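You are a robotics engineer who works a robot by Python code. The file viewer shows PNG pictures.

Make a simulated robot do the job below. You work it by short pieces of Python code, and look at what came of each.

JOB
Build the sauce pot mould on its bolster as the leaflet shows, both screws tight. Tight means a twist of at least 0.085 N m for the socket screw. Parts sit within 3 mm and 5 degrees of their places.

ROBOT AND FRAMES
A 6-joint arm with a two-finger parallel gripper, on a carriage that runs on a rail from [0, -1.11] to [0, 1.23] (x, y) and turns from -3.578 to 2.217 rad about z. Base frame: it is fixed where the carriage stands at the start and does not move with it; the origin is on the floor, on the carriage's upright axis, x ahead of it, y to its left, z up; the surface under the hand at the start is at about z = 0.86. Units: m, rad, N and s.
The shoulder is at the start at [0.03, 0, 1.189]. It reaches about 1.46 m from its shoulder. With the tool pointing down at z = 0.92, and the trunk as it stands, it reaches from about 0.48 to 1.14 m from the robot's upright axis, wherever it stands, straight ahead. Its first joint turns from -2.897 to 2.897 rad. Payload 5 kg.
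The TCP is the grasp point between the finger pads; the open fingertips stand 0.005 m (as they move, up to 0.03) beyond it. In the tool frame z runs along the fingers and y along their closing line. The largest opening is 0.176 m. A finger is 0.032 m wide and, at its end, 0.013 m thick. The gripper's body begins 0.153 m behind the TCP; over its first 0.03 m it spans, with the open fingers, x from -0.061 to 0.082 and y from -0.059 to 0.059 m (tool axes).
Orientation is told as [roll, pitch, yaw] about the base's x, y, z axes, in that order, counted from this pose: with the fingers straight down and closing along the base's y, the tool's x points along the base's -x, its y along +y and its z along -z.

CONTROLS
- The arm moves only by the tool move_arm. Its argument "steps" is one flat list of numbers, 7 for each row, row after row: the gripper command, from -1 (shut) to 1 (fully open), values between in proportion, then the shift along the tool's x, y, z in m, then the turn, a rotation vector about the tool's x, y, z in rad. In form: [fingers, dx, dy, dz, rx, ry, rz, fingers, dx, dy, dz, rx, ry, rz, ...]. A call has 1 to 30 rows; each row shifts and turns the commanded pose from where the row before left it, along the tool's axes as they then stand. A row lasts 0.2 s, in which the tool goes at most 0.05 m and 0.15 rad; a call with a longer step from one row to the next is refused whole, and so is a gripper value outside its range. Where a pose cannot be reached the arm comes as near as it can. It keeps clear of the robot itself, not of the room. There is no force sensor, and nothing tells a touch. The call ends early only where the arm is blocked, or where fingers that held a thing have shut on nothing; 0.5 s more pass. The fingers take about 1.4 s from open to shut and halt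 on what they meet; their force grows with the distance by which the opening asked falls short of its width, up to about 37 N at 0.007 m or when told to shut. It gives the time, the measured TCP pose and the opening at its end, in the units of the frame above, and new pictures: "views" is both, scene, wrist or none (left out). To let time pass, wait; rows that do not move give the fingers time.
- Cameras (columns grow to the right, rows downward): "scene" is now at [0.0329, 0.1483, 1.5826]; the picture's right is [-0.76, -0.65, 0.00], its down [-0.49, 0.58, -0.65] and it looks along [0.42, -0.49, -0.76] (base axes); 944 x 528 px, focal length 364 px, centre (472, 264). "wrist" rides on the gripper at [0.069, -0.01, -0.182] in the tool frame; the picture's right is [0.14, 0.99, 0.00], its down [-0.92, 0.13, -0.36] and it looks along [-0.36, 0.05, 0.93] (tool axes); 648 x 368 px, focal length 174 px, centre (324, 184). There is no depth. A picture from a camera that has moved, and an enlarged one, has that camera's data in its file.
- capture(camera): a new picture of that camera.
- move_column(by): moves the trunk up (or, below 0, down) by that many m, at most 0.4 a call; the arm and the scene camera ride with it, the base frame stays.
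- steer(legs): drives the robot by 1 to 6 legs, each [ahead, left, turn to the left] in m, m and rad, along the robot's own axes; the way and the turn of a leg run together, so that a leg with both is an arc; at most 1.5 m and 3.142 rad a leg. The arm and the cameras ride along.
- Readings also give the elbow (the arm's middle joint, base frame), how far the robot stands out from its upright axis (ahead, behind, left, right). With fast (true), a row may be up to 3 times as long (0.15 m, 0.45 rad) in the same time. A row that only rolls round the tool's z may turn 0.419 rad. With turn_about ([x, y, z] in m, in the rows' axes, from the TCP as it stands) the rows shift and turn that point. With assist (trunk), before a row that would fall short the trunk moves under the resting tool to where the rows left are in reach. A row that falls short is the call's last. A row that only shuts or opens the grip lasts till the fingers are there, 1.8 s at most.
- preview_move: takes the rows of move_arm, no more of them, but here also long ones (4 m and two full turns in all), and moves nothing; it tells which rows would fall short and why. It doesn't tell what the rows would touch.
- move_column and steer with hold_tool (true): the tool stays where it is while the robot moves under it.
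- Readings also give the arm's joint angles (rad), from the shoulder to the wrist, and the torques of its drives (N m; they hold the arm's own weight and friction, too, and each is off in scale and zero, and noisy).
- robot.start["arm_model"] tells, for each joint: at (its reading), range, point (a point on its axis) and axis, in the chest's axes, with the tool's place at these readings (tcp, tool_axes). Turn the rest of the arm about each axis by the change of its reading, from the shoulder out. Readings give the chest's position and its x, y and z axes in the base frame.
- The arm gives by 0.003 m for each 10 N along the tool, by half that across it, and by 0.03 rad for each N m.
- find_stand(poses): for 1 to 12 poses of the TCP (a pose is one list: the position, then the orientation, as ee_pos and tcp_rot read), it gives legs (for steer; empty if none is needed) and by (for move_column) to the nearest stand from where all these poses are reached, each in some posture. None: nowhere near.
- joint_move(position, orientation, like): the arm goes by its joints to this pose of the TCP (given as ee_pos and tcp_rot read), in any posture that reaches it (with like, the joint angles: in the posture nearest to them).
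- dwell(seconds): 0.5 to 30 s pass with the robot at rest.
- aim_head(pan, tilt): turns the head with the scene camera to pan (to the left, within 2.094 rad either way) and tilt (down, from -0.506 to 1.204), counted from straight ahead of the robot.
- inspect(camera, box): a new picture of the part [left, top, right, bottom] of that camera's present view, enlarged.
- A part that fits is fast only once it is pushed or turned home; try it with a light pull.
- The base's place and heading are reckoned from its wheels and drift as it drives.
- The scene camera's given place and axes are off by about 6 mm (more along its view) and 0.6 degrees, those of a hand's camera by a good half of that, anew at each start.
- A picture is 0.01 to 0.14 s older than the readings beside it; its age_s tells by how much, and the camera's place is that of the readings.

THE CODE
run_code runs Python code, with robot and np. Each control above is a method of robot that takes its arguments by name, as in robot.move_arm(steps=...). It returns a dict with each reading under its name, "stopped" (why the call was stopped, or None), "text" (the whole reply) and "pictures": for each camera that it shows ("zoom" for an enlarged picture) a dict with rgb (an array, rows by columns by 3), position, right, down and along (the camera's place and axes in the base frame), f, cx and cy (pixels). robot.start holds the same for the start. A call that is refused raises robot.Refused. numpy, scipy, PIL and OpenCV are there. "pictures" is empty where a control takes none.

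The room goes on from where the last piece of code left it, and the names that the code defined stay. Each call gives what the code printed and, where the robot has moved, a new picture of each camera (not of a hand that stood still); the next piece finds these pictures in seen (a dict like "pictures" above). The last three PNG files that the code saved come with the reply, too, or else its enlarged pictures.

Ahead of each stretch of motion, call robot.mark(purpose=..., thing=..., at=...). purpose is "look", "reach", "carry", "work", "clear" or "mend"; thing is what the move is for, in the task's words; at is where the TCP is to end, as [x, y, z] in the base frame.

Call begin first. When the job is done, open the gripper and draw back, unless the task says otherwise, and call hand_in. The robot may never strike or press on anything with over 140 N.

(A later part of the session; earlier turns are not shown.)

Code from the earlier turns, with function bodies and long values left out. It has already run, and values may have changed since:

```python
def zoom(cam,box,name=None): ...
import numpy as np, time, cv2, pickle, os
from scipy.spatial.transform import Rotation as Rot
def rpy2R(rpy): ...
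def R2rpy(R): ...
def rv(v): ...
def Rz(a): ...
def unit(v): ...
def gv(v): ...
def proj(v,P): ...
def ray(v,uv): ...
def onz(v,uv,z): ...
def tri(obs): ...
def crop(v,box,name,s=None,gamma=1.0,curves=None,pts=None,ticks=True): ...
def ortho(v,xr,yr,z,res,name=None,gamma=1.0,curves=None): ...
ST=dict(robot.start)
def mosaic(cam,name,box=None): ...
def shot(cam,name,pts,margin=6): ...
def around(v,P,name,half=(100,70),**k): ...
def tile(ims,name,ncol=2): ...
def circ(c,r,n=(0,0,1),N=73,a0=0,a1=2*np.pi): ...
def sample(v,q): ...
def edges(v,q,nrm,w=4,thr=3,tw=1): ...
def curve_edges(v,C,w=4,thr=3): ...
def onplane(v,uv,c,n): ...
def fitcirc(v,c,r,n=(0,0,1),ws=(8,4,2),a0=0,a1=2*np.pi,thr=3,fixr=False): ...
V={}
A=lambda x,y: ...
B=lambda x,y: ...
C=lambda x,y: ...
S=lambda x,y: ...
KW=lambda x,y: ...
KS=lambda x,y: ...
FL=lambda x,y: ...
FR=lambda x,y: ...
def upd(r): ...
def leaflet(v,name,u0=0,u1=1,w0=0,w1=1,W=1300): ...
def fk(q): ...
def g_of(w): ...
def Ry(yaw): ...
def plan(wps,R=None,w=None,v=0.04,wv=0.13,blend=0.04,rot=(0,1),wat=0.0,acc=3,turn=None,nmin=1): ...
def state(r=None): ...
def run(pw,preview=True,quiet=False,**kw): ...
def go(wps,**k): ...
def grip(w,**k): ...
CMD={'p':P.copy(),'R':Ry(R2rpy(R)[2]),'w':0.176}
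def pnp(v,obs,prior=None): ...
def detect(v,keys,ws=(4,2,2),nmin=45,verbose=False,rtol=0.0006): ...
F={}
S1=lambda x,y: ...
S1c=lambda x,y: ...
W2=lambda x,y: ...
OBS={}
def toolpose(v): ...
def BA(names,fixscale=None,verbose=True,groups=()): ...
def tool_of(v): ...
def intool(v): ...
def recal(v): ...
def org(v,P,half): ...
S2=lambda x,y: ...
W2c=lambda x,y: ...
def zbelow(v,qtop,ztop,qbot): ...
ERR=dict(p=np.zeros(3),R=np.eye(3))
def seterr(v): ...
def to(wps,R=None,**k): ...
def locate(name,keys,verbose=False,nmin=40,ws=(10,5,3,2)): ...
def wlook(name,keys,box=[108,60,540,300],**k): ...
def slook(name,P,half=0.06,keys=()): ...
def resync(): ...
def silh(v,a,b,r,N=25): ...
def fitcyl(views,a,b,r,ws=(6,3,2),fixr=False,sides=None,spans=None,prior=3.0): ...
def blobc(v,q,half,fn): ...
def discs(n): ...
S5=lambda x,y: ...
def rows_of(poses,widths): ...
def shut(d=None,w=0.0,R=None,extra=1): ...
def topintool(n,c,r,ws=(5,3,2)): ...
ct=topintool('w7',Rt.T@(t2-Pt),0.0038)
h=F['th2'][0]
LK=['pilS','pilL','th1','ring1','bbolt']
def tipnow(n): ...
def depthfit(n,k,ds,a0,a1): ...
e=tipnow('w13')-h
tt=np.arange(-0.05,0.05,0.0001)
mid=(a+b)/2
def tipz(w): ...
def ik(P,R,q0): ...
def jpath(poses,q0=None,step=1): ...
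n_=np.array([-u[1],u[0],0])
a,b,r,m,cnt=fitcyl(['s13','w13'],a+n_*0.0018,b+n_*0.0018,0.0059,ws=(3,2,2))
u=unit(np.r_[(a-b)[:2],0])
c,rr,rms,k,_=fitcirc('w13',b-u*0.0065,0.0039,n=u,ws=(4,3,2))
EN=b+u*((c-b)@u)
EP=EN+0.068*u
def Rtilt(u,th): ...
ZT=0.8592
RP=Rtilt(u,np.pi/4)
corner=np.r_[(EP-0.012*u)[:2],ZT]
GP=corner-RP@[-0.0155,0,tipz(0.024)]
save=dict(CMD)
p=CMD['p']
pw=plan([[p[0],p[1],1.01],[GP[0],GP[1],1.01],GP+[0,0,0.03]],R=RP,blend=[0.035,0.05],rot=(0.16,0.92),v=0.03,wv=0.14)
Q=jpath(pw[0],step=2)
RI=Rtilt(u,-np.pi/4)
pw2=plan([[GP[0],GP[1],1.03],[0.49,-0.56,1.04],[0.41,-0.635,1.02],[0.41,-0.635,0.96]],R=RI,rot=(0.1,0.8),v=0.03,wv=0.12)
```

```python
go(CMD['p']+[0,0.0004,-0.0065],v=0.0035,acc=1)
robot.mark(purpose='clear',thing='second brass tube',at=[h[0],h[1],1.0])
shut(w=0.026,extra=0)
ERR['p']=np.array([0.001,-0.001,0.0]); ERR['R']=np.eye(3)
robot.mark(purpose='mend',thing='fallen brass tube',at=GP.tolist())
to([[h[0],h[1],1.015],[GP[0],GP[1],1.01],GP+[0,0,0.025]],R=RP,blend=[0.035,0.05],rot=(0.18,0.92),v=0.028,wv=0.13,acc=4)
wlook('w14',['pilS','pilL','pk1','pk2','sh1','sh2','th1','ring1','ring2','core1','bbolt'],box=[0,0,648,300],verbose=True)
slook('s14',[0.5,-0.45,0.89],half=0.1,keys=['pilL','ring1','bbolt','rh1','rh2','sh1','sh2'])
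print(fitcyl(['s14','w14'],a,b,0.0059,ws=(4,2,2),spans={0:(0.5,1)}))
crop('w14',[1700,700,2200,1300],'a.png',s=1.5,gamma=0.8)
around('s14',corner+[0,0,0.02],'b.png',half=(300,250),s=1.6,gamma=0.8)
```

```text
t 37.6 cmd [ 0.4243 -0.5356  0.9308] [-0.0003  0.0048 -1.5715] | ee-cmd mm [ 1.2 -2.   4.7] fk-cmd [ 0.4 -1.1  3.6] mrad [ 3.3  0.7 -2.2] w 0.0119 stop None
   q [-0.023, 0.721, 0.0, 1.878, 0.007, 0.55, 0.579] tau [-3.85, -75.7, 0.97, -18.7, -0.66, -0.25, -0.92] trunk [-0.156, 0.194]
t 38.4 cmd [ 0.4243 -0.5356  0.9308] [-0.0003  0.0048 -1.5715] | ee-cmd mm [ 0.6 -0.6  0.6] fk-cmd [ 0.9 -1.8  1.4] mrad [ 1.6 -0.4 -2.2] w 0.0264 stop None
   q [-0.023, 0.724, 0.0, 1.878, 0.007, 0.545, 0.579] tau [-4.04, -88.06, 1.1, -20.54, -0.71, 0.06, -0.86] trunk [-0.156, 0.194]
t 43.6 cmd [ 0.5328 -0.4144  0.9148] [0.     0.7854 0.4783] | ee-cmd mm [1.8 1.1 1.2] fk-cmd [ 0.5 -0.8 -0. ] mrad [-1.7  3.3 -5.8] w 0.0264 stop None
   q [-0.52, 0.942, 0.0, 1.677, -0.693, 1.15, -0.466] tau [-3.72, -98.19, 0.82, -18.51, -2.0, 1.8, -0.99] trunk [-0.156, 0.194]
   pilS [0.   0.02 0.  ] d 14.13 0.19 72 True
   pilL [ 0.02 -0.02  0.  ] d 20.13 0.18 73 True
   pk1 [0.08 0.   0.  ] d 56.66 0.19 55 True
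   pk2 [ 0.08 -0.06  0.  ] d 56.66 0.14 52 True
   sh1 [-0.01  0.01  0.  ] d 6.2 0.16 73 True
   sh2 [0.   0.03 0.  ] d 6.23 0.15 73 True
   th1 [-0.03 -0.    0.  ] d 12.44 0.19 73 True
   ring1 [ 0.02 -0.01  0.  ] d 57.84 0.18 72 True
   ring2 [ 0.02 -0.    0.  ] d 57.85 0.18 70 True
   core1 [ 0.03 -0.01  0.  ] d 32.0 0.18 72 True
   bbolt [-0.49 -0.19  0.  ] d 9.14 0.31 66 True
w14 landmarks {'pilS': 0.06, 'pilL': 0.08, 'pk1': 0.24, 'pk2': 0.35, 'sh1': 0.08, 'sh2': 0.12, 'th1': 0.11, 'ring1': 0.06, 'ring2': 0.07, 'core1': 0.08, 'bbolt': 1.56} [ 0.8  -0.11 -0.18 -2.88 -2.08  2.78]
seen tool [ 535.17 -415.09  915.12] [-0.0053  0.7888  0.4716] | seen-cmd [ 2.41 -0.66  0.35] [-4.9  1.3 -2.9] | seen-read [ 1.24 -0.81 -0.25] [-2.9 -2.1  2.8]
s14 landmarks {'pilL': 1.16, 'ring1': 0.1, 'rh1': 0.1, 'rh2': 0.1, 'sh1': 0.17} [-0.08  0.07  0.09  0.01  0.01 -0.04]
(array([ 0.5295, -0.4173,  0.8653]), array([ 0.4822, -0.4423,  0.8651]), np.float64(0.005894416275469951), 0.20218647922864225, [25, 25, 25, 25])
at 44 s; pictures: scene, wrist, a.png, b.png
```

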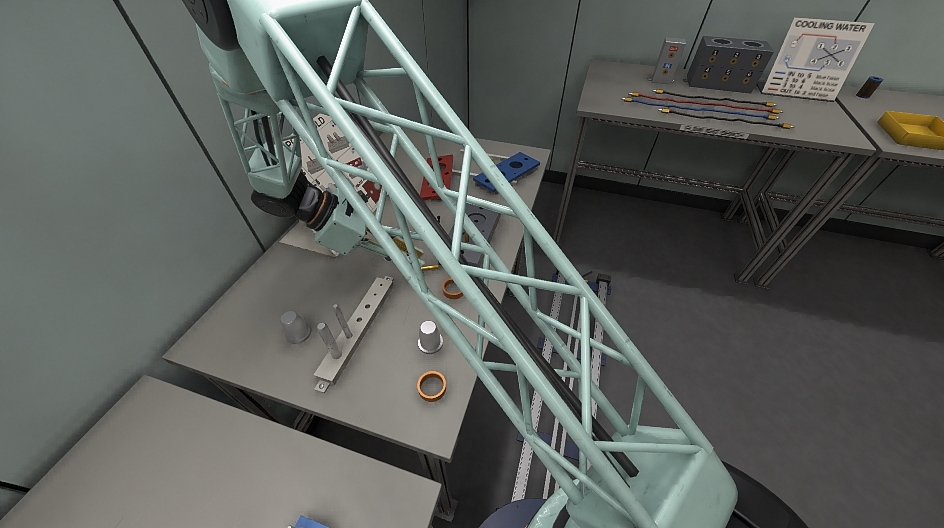

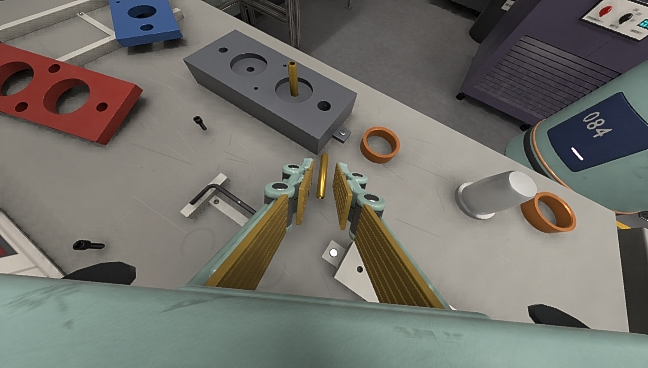

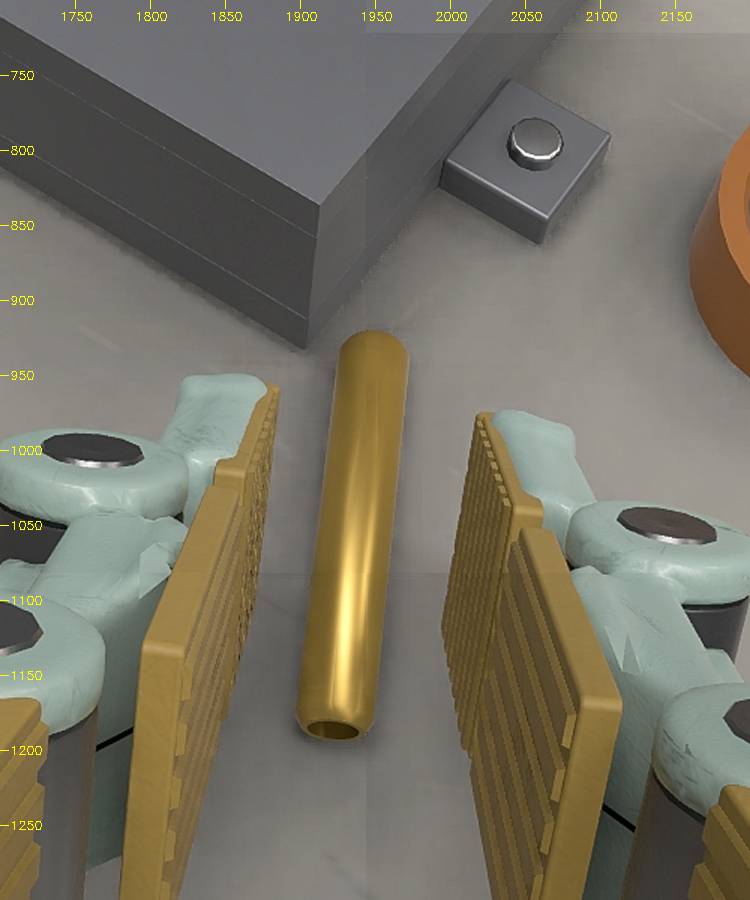

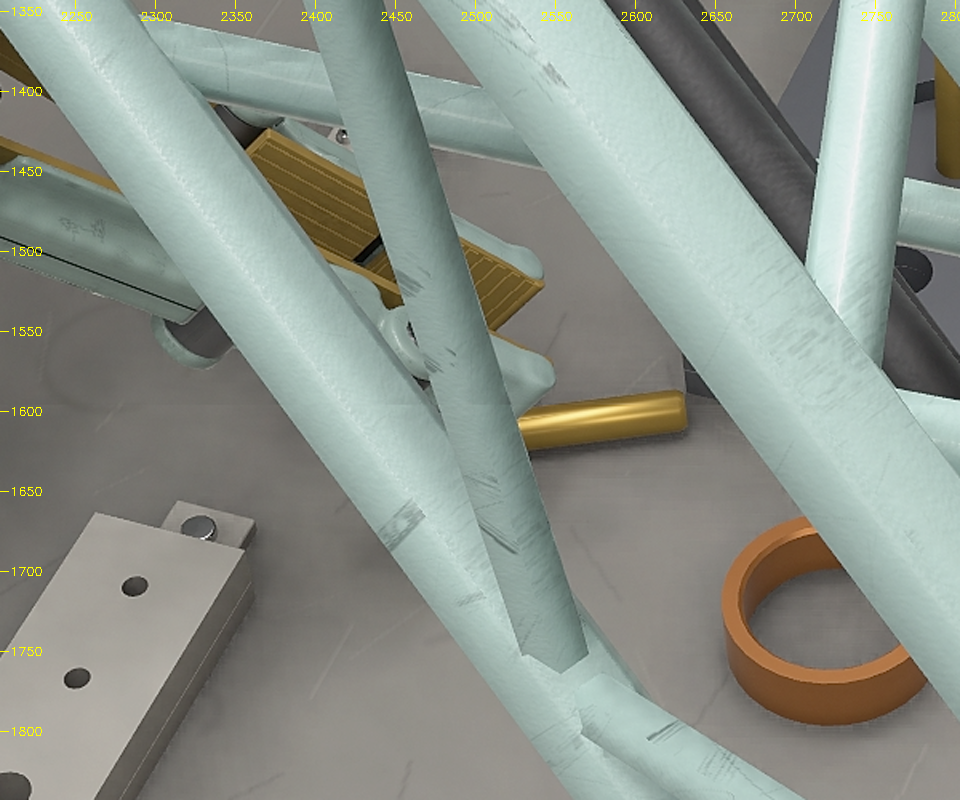

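```python
F.pop('bbolt'); F.pop('rbolt')
for n in OBS:
    for k in ('bbolt','rbolt','tube1'): OBS[n].pop(k,None)
N=['w0','s0','w1','s1','w2','w3','w6','w8','w9','w10','w14']
BA(N,groups=[['pilS','pilL','pk1','pk2','sh1','sh2'],['rh1','rh2'],['core1','core2'],['ring1','ring2'],['th1','th2'],['pS','pL']])
for k in F: print(k,F[k][0]*1e3)
for n in ['s13','s14','w13','s5','s9']:
    recal(V[n]); OBS[n].pop('pilL',None) if n=='s14' else None; pnp(n,OBS[n],(0.8,1.2) if n[0]=='w' else (0.3,0.3))
seterr('w14')
a,b,r,m,cnt=fitcyl(['s13','w13','w14'],a-[0.0007,0,0],b-[0.0007,0,0],0.0059,ws=(3,2,2)); print(a,b,r,m,cnt)
u=unit(np.r_[(a-b)[:2],0]); c,rr,rms,k,_=fitcirc('w14',a+u*0.008,0.0039,n=u,ws=(4,3,2)); EP=b+u*((c-b)@u); print(c,rr,rms,k)
c,rr,rms,k,_=fitcirc('w13',b-u*0.0065,0.0039,n=u,ws=(4,3,2)); EN=b+u*((c-b)@u); print(c,rr,rms,k,np.linalg.norm(EP-EN))
crop('w14',[1050,130,2250,1000],'a.png',s=1,gamma=0.8)
crop('w14',[0,0,1300,950],'b.png',s=1,gamma=0.8)
tile([crop('w14',[1120,650,1290,820],None,s=3,gamma=0.5),crop('w14',[410,1380,660,1550],None,s=3,gamma=0.5)],'c.png')
```

```text
cost 16.6 295 mount [  66.5797   -8.2969 -177.9604] [ 1.6679 -7.0669  3.7626] f [ 0.0107 -0.0665] sd [0.2332 0.1746 0.4351 0.3448 0.3198 0.8462 0.5587 0.7398]
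w0 15 rms 0.04 {} (array([264.69,  76.02,  -0.02]), array([ -0.34,   0.14, 708.19]))
s0 9 rms 0.05 {} 
w1 15 rms 0.05 {} (array([-0.69,  0.59,  0.52]), array([ 0.41,  0.51, -0.26]))
s1 17 rms 0.04 {} 
w2 10 rms 0.04 {} (array([-0.04, -0.35, -0.02]), array([-0.14, -1.21, -0.56]))
w3 8 rms 0.03 {} (array([ 0.54,  0.52, -0.72]), array([0.21, 0.21, 0.53]))
w6 9 rms 0.03 {} (array([ 0.23, -0.01,  0.24]), array([0.08, 0.68, 0.39]))
w8 7 rms 0.03 {} (array([-0.16, -0.11, -0.01]), array([-0.1 , -0.01,  0.4 ]))
w9 4 rms 0.04 {} (array([-0.25, -0.17,  0.34]), array([ 0.19,  0.09, -0.44]))
w10 4 rms 0.04 {} (array([ 0.28,  0.06, -0.09]), array([-0.18, -0.03, -0.71]))
w14 10 rms 0.07 {} (array([ 0.06, -0.44, -0.17]), array([ 0.16, -0.43,  0.77]))
rh1 [ 584.6881 -330.6467  879.399 ]
rh2 [ 584.6992 -298.6628  879.3938]
tube2 [ 584.7295 -220.7138  935.4013]
core2 [ 709.4038 -154.9174  926.3521]
core1 [ 408.8555 -223.2612  926.3712]
ring1 [ 409.7582 -384.2813  877.3802]
ring2 [ 366.3926 -126.4286  877.3816]
pilS [ 424.663  -678.4759  899.3092]
pilL [ 424.7256 -482.4851  899.311 ]
pk1 [ 424.6879 -624.4202  899.2859]
pk2 [ 424.7347 -536.4182  899.29  ]
sh1 [ 390.7141 -580.481   899.3159]
sh2 [ 458.685  -580.5066  899.2982]
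th1 [ 424.6949 -624.4484  891.2679]
th2 [ 424.7188 -536.4879  891.2438]
pS [ 584.7279 -175.7313  992.307 ]
pL [ 584.7708 -125.7567  992.3081]
seen tool [ 534.   -414.71  915.2 ] [-0.0004  0.7889  0.4731] | seen-cmd [ 1.23 -0.29  0.43] [-1.8  3.  -4.9] | seen-read [ 0.06 -0.44 -0.17] [ 0.2 -0.4  0.8]
[ 0.5288 -0.4172  0.8654] [ 0.4812 -0.4417  0.8653] 0.0059223181439220255 0.16935760425994126 [25, 25, 25, 25, 25, 25]
[ 0.5359 -0.4135  0.8661] 0.0038950923558456105 0.26004591017700607 65
[ 0.4754 -0.4447  0.8646] 0.003896050120709452 0.2754244376780027 64 0.06802134226028898
at 44 s; pictures: a.png, b.png, c.png
```

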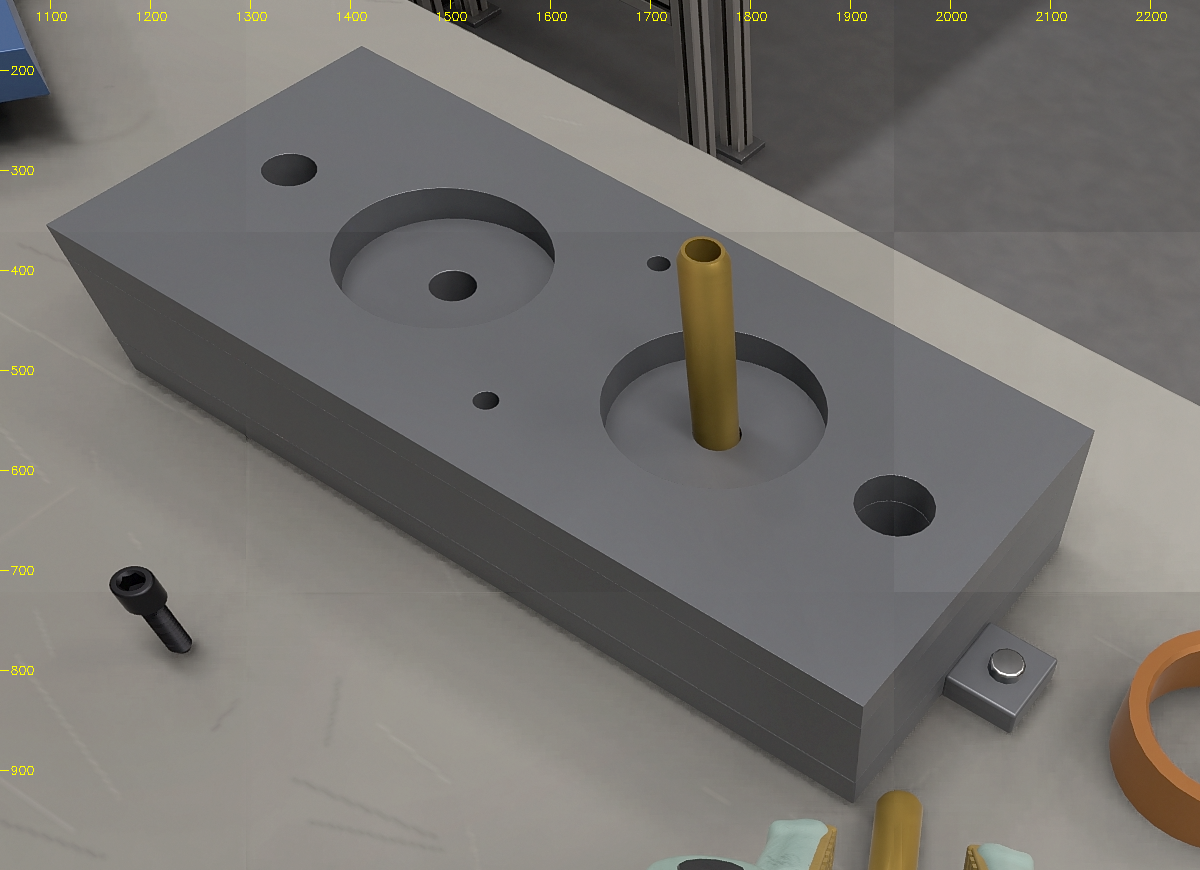

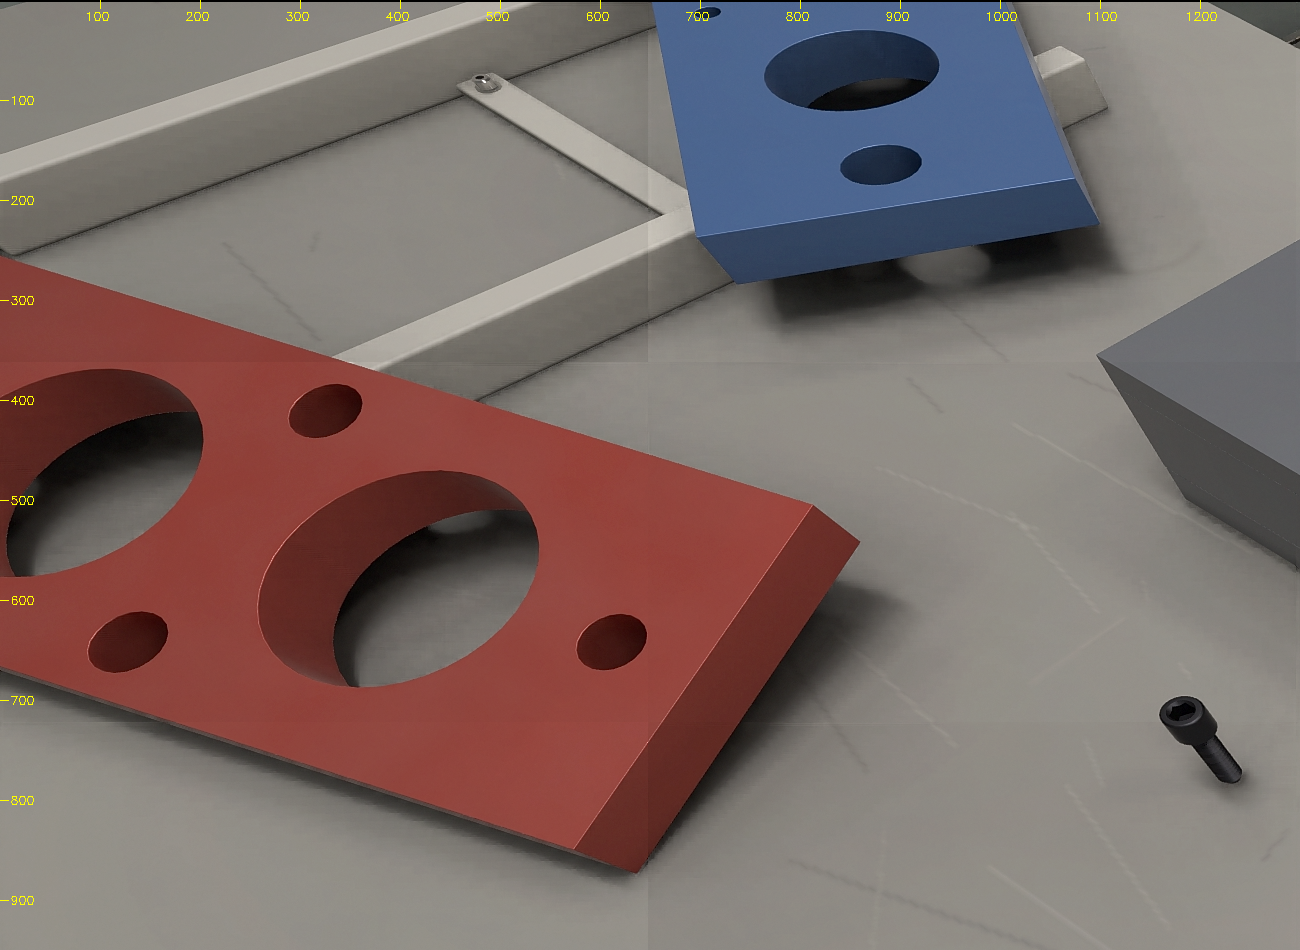

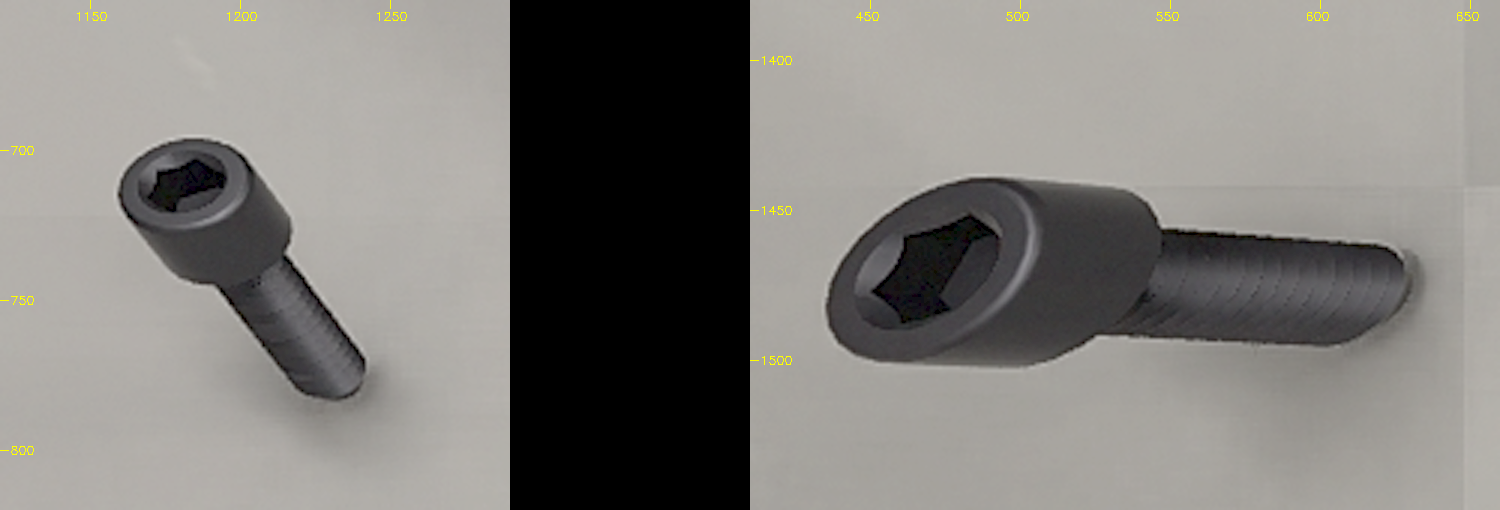

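```python
F.pop('tube2',None)
ZT=0.8593
RP=Rtilt(u,np.pi/4); corner=np.r_[(EP-0.013*u)[:2],ZT]; GP=corner-RP@[-0.0155,0,tipz(0.026)]; print(GP)
to(GP,R=RP,v=0.007,acc=2)
wlook('w15',['pilS','pilL','pk1','pk2','sh1','sh2','th1','ring1'],box=[190,0,406,240])
Pt,Rt=tool_of('w15'); print('EP,EN in tool',Rt.T@(EP-Pt)*1e3,Rt.T@(EN-Pt)*1e3,'corner z',[(Pt+Rt@[-0.0155,y,tipz(0.026)])[2] for y in (-.013,.013)])
crop('w15',[1700,800,2200,1400],'a.png',s=1.5,gamma=0.8)
```

```text
[ 0.5321 -0.4155  0.89  ]
t 44.8 cmd [ 0.5309 -0.4152  0.8895] [0.0004 0.7819 0.4809] | ee-cmd mm [1.5 0.5 1.6] fk-cmd [ 1.8 -1.4  1.2] mrad [-0.7 -2.2  1.8] w 0.0264 stop None
   q [-0.518, 0.967, 0.0, 1.682, -0.707, 1.115, -0.45] tau [-4.11, -92.73, 0.8, -16.04, -0.9, 0.97, -0.94] trunk [-0.156, 0.194]
w15 landmarks {'pilS': 0.04, 'pilL': 0.04, 'pk1': 0.11, 'pk2': 0.11, 'sh1': 0.09, 'sh2': 0.14, 'th1': 0.02, 'ring1': 0.02} [-0.05 -0.14  0.74  0.19 -0.01 -0.06]
seen tool [ 532.51 -415.74  891.65] [-0.0014  0.781   0.4805] | seen-cmd [ 1.63 -0.54  2.11] [-0.7 -1.4  0.9] | seen-read [-0.05 -0.1   0.74] [ 0.2 -0.  -0.1]
EP,EN in tool [-21.3636   0.4072  15.8557] [26.9461  0.8036 63.74  ] corner z [np.float64(0.8609515798269272), np.float64(0.8609253126981429)]
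at 45 s; pictures: scene, wrist, a.png
```

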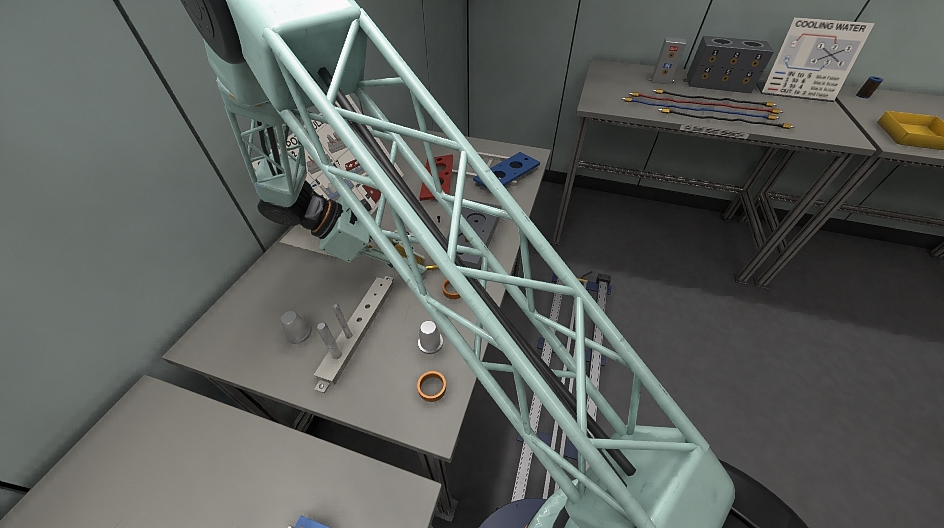

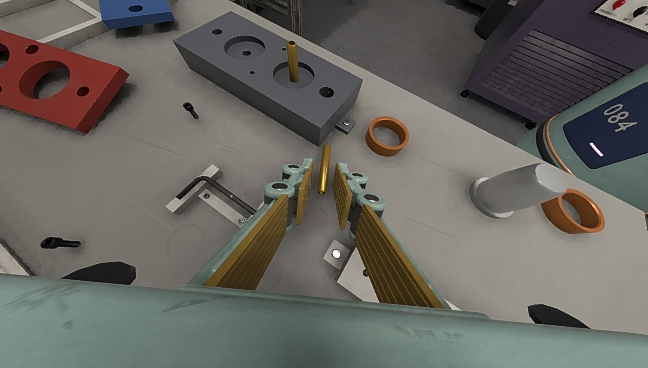

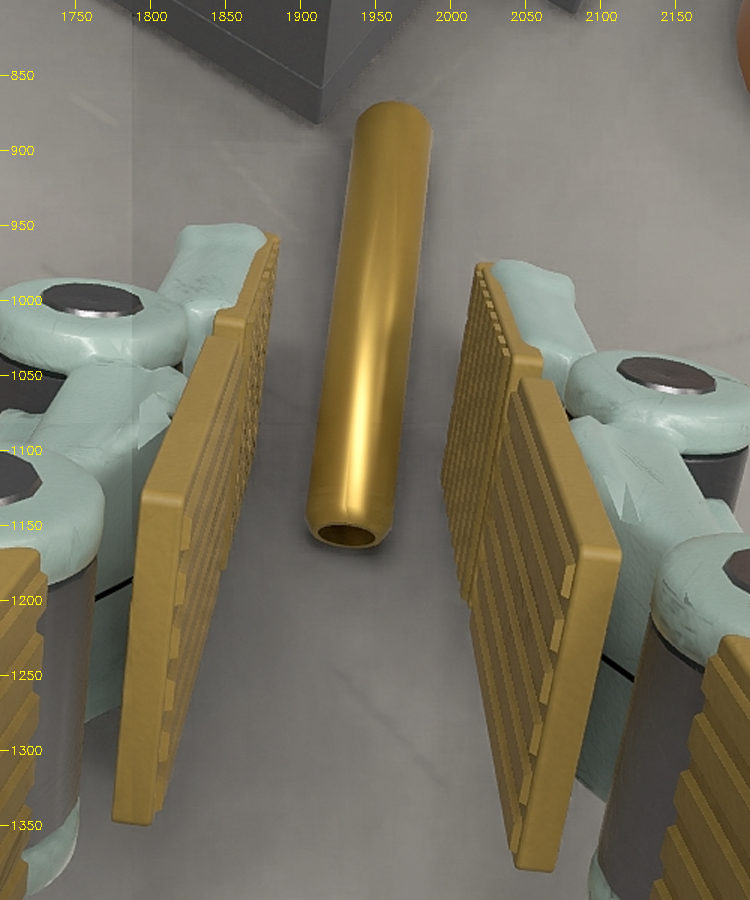

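```python
shut(extra=1)
aT,bT=Rt.T@(EP-Pt),Rt.T@(EN-Pt)
mosaic('wrist','w16',[270,135,378,195]); 
if 0.009<ST['width']<0.0135:
    go(CMD['p']+[0,0,0.012],v=0.004,acc=2)
    wlook('w17',['pilS','pilL','pk1','pk2','sh1','sh2','th1','ring1'],box=[190,0,406,240])
    vt=intool('w17'); d=unit(bT-aT)
    a1,b1,r,m,cnt=fitcyl([vt],aT+d*0.02,bT-d*0.004,0.0059,ws=(4,2,2)); print(a1*1e3,b1*1e3,r,m,cnt)
    print(fitcirc(vt,aT,0.0039,n=d,ws=(5,3,2))[:4])
    tile([crop(n,[1820,830,2080,1210],None,s=2.5,gamma=0.8) for n in ('w16','w17')],'a.png')
```

```text
t 46.0 cmd [ 0.5309 -0.4152  0.8895] [0.0004 0.7819 0.4809] | ee-cmd mm [1.7 0.9 1. ] fk-cmd [ 1.8 -0.2  0.8] mrad [-1.4  2.1  1.8] w 0.0119 stop None
   q [-0.52, 0.969, 0.0, 1.681, -0.707, 1.119, -0.449] tau [-4.32, -94.87, 0.8, -17.45, -1.12, 0.9, -0.96] trunk [-0.156, 0.194]
t 47.5 cmd [ 0.5309 -0.4152  0.9015] [0.0004 0.7819 0.4809] | ee-cmd mm [-0.2  0.  -0.4] fk-cmd [-0.8 -1.2 -0.2] mrad [-0.5  1.   1.2] w 0.0119 stop None
   q [-0.517, 0.953, 0.0, 1.688, -0.705, 1.124, -0.457] tau [-3.44, -98.19, 0.91, -17.89, -2.0, 1.8, -1.02] trunk [-0.156, 0.194]
w17 landmarks {'pilS': 0.05, 'pilL': 0.07, 'pk1': 0.09, 'pk2': 0.15, 'sh1': 0.09, 'sh2': 0.15, 'th1': 0.02, 'ring1': 0.06} [ 0.12  0.17  0.4  -0.46 -0.6  -0.07]
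seen tool [ 530.64 -415.71  901.57] [-0.0007  0.7827  0.4813] | seen-cmd [-0.24 -0.51  0.04] [-1.1  0.4  1.2] | seen-read [0.22 0.1  0.37] [-0.5 -0.6 -0.1]
[ 37.5373  -1.2224 -15.1444] [23.9408  2.0896 61.0793] 2.1665050103057693e-07 nan [0, 0]
(array([-0.0199, -0.0004,  0.0144]), np.float64(0.0038666669519127456), 0.18815549016051072, 73)
at 47 s; pictures: scene, wrist, a.png
```

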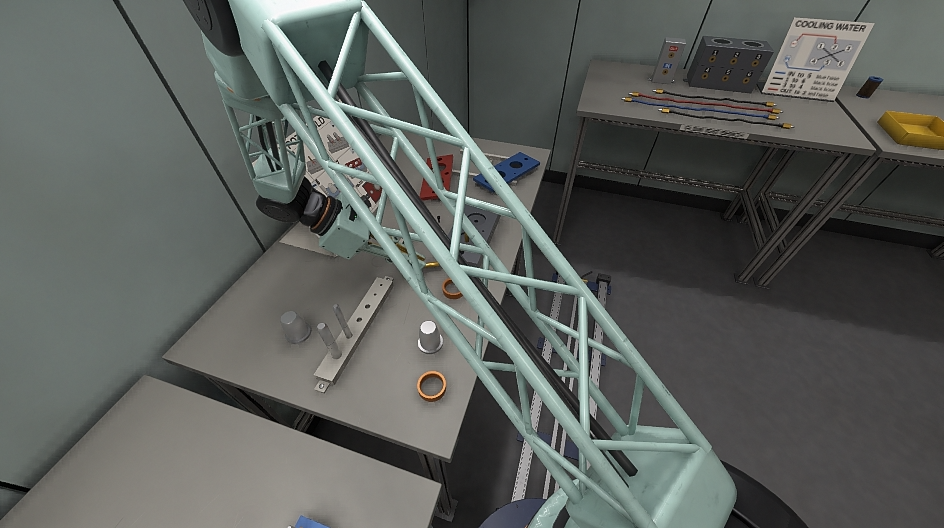

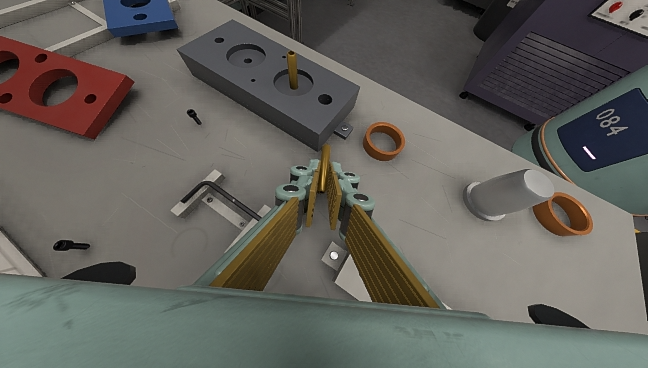

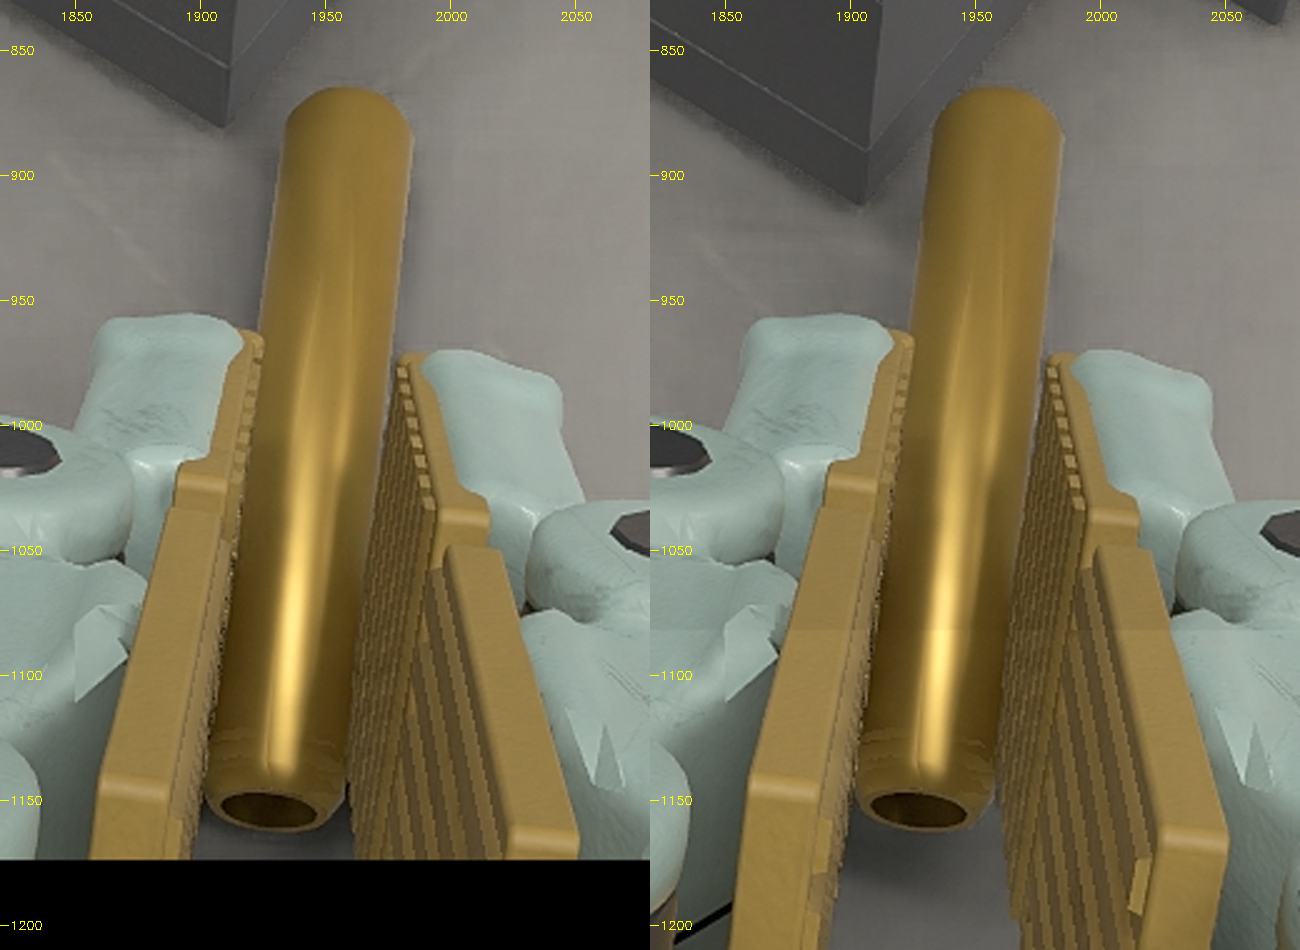

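```python
def align(d_tool,R,d_world=(0,0,-1)):
    """smallest turn of R that points d_tool along d_world"""
    a=R@unit(d_tool); b=unit(d_world); ax=np.cross(a,b); return rv(unit(ax)*np.arctan2(np.linalg.norm(ax),a@b))@R
aT=aT*[1,0,1]; bT=bT*[1,0,1]; TIP=bT.copy()
RI=align(bT-aT,Rtilt(u,-np.pi/4)); h=F['th1'][0]
tgt=h+[0,0,0.007]-RI@TIP; print(tgt)
robot.mark(purpose='mend',thing='fallen brass tube',at=(tgt-[0,0,0.029]).tolist())
p=tool_of('w17')[0]
to([[p[0],p[1],1.02],[0.49,-0.57,1.035],[tgt[0],tgt[1],1.01],tgt],R=RI,rot=(0.1,0.8),v=0.025,wv=0.10,blend=[0.07,0.05,0.035],acc=4)
wlook('w18',['pilS','pilL','pk1','pk2','sh1','sh2','th1','ring1','rh1','rh2','core1','core2'],box=[108,0,540,300],verbose=True)
slook('s18',h+[0,0,0.03],keys=['pilS','pilL','pk1','pk2','sh1','sh2','th1'])
Pt,Rt=tool_of('w18'); A_,B_=Pt+Rt@aT,Pt+Rt@bT; print(A_,B_,B_-h)
around('w18',B_+[0,0,0.02],'a.png',half=(250,250),s=2,gamma=0.8,curves=silh('w18',A_,B_,0.006))
around('s18',B_+[0,0,0.02],'b.png',half=(120,120),s=4,gamma=0.8,curves=silh('s18',A_,B_,0.006))
```

```text
[ 0.4013 -0.6365  0.9623]
t 52.8 cmd [ 0.4016 -0.636   0.9622] [ 0.0011 -0.7906  0.4737] | ee-cmd mm [ 0.  -0.8 -0.5] fk-cmd [ 0.2 -1.  -0.6] mrad [-4.1 -3.4  0.8] w 0.0114 stop None
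   q [0.351, 0.904, 0.0, 1.627, 0.892, 1.082, -2.47] tau [-4.55, -100.97, 0.81, -21.89, 1.23, 1.67, -0.89] trunk [-0.156, 0.194]
   pilS [0.01 0.03 0.  ] d 14.18 0.18 73 True
   pilL [0.02 0.03 0.  ] d 19.99 0.23 72 True
   pk1 [-0.02 -0.04  0.  ] d 56.64 0.2 54 True
   pk2 [-0.03 -0.06  0.  ] d 56.58 0.17 55 True
   sh1 [0.01 0.04 0.  ] d 6.22 0.11 73 True
   sh2 [0. 0. 0.] d 6.18 nan 0 False
   th1 [ 0.02 -0.01  0.  ] d 12.52 0.19 56 True
   ring1 [-0.02 -0.01  0.  ] d 57.81 0.25 67 True
   rh1 [-0.01 -0.04  0.  ] d 6.36 0.19 73 True
   rh2 [-0.02 -0.09  0.  ] d 6.37 0.14 73 True
   core1 [0.02 0.1  0.  ] d 32.01 0.33 54 True
   core2 [ 1.3  -0.26  0.  ] d 33.42 0.35 25 False
w18 landmarks {'pilS': 0.14, 'pilL': 0.04, 'pk1': 0.16, 'pk2': 0.15, 'sh1': 0.14, 'th1': 0.09, 'ring1': 0.06, 'rh1': 0.03, 'rh2': 0.1, 'core1': 0.08} [-0.28  0.16 -0.38  0.42 -0.46 -0.31]
seen tool [ 401.43 -636.76  961.4 ] [-0.0054 -0.7922  0.4791] | seen-cmd [-0.12 -0.77 -0.84] [-3.4 -3.4  0.7] | seen-read [-0.22  0.14 -0.28] [ 0.4 -0.5 -0.3]
s18 landmarks {'pilL': 0.05, 'pk1': 0.02, 'pk2': 0.09, 'sh1': 0.09, 'sh2': 0.12, 'th1': 0.07} [ 0.03  0.    0.02 -0.02 -0.03  0.03]
[ 0.4248 -0.6247  0.9655] [ 0.4251 -0.6249  0.8975] [ 0.0004 -0.0004  0.0062]
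at 53 s; pictures: scene, wrist, a.png, b.png
```

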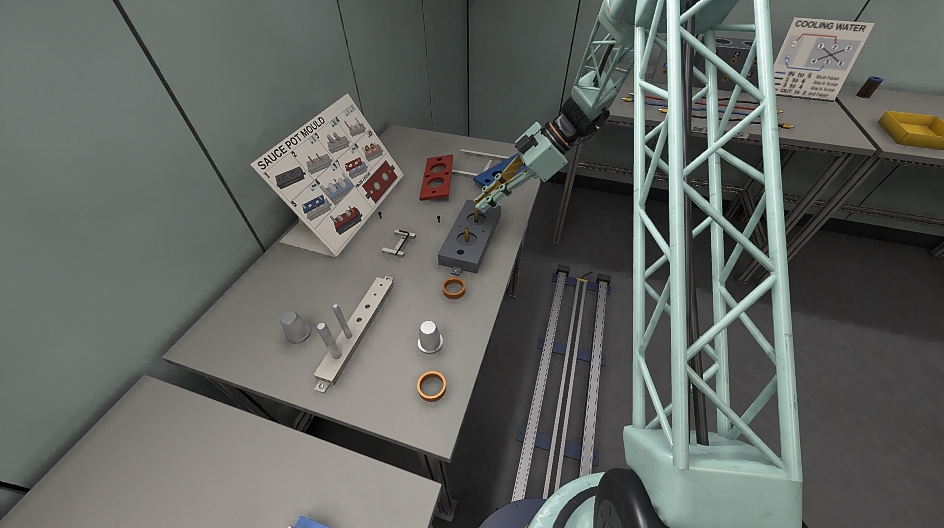

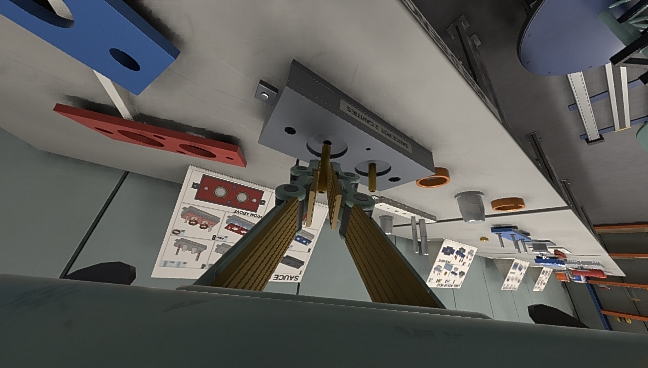

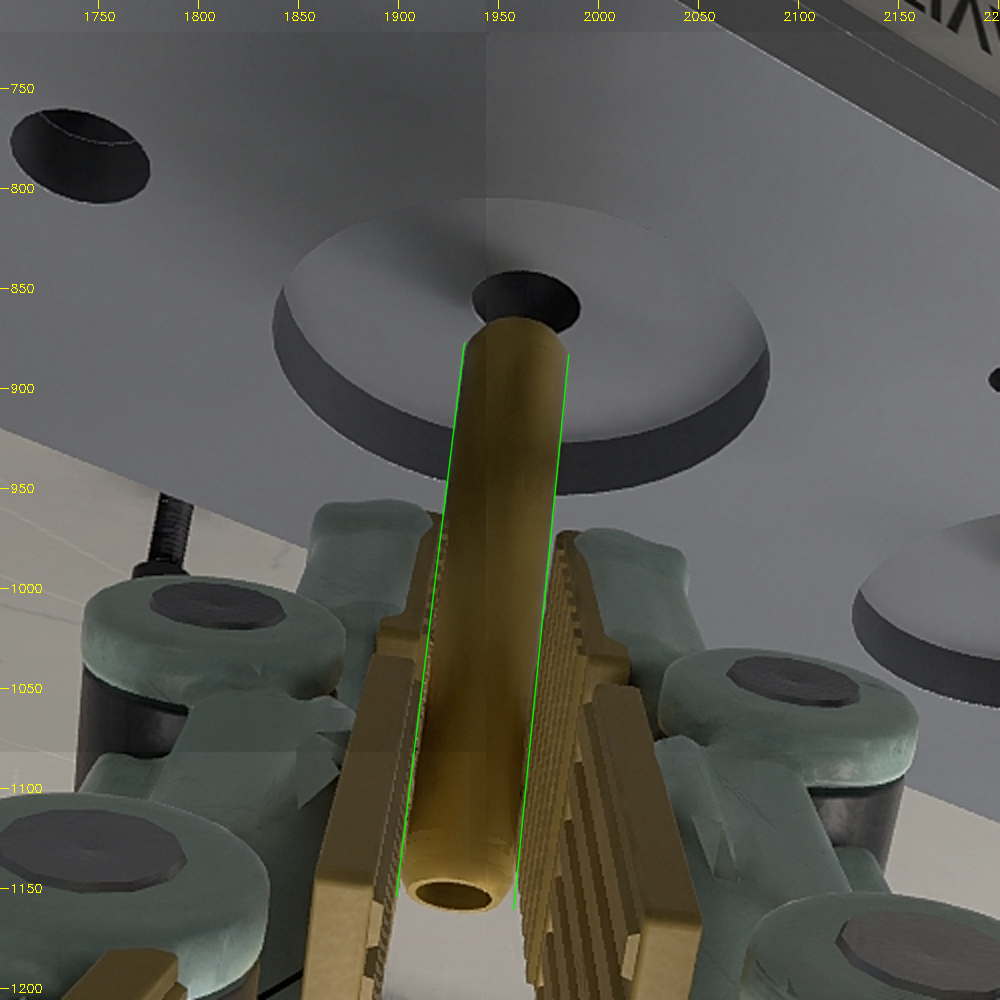

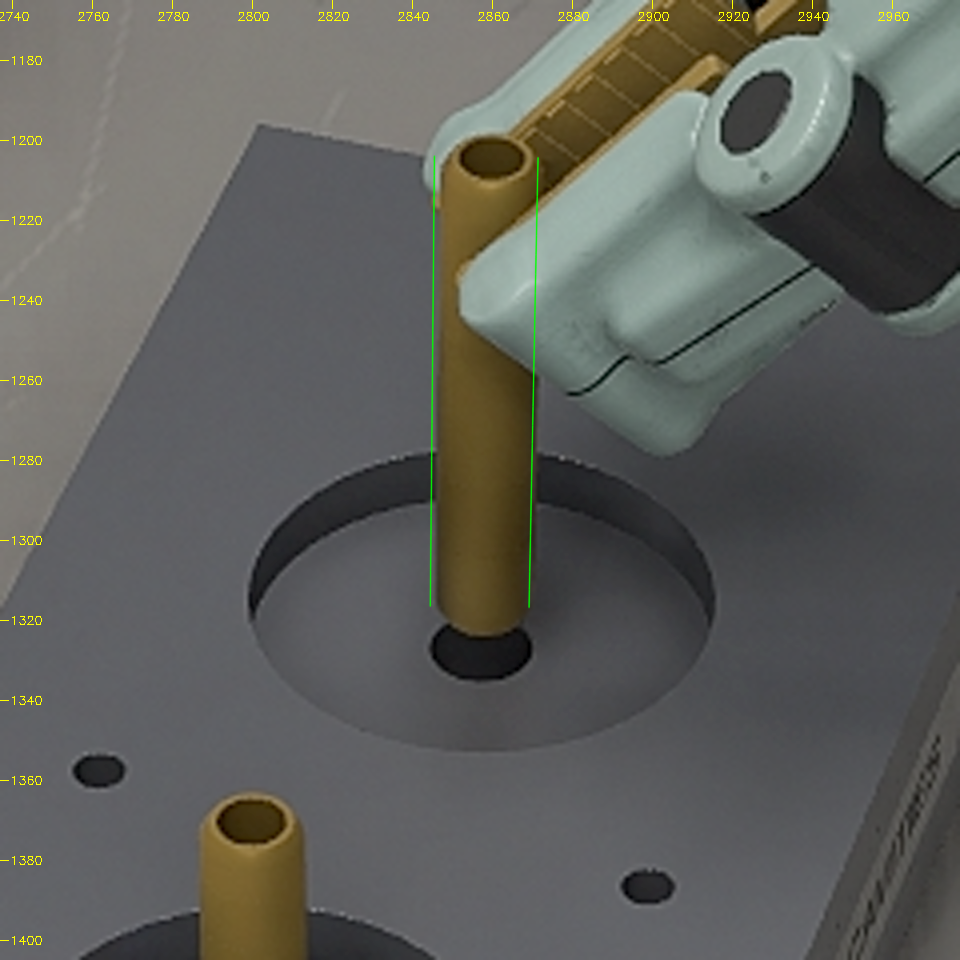

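```python
d=unit(B_-A_); a1,b1,r,m,cnt=fitcyl(['w18','s18'],A_+d*0.042-u*0.0006,B_-d*0.004-u*0.0006,0.0059,ws=(2,2)); print(a1,b1,r,m,cnt)
ct1=fitcirc('s18',A_-u*0.0006,0.0039,ws=(2,2))[0]; ct2=fitcirc('w18',A_-u*0.0006,0.0039,ws=(3,2))[0]; top,e=tri([('s18',proj('s18',ct1)),('w18',proj('w18',ct2))]); print('top',top,e)
tip=top+unit(b1-top)*0.068; print('tip-hole',(tip-h)*1e3)
TIP=Rt.T@(tip-Pt); aT=Rt.T@(top-Pt)
h2=F['th2'][0]+[0,0,0.046]; c1=fitcirc('s18',h2,0.0039,ws=(2,2))[0]; c2=fitcirc('w14',h2,0.0039,ws=(3,2))[0]; print('other tube top',tri([('s18',proj('s18',c1)),('w14',proj('w14',c2))]))
to([h+[0,0,0.002]-Rt@TIP,h+[0,0,-0.024]-Rt@TIP],v=0.004,acc=3,blend=0.001)
wlook('w19',['pilS','pilL','pk1','pk2','sh1'],box=[250,60,466,240]); print('tip-hole',(tipnow('w19')-h)*1e3)
slook('s19',h+[0,0,0.03],keys=['pilL','sh1','sh2','pk2'])
around('s19',h+[0,0,0.02],'b.png',half=(120,120),s=3,gamma=0.8,curves=[circ(h+[0,0,0.046],0.0039)])
```

```text
[ 0.4245 -0.6251  0.9235] [ 0.4245 -0.6251  0.9015] 0.005947670666155984 0.1271062778283783 [23, 25, 25, 25]
top [ 0.4243 -0.6253  0.965 ] [3.6303142899988976e-05, 3.630314289998692e-05]
tip-hole [-0.2365 -0.6106  5.6909]
other tube top (array([ 0.4249, -0.5367,  0.9374]), [1.0830780278338245e-05, 1.0830780278426665e-05])
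t 55.2 cmd [ 0.4018 -0.6354  0.9326] [ 0.0011 -0.7906  0.4737] | ee-cmd mm [ 1.6 -1.5  0.6] fk-cmd [ 0.2 -1.8  1.4] mrad [-5.2 -4.7  0.1] w 0.0114 stop None
   q [0.351, 0.937, 0.0, 1.627, 0.908, 1.061, -2.501] tau [-4.29, -96.64, 1.02, -21.76, 0.76, 0.95, -0.79] trunk [-0.156, 0.194]
w19 landmarks {'pilS': 0.1, 'pilL': 0.06, 'pk1': 0.21, 'pk2': 0.1, 'sh1': 0.25} [-0.65  0.38  0.14  1.33  0.11  0.9 ]
seen tool [ 401.98 -636.42  933.81] [-0.0067 -0.7928  0.4808] | seen-cmd [ 0.18 -1.05  1.26] [-3.9 -4.4  1.5] | seen-read [-0.74  0.62  0.24] [1.3 0.1 0.9]
tip-hole [  0.3627  -0.2873 -21.8883]
s19 landmarks {'pilL': 0.02, 'sh1': 0.03, 'sh2': 0.05, 'pk2': 0.08} [-0.01  0.04 -0.04  0.05  0.01 -0.  ]
at 55 s; pictures: scene, wrist, b.png
```

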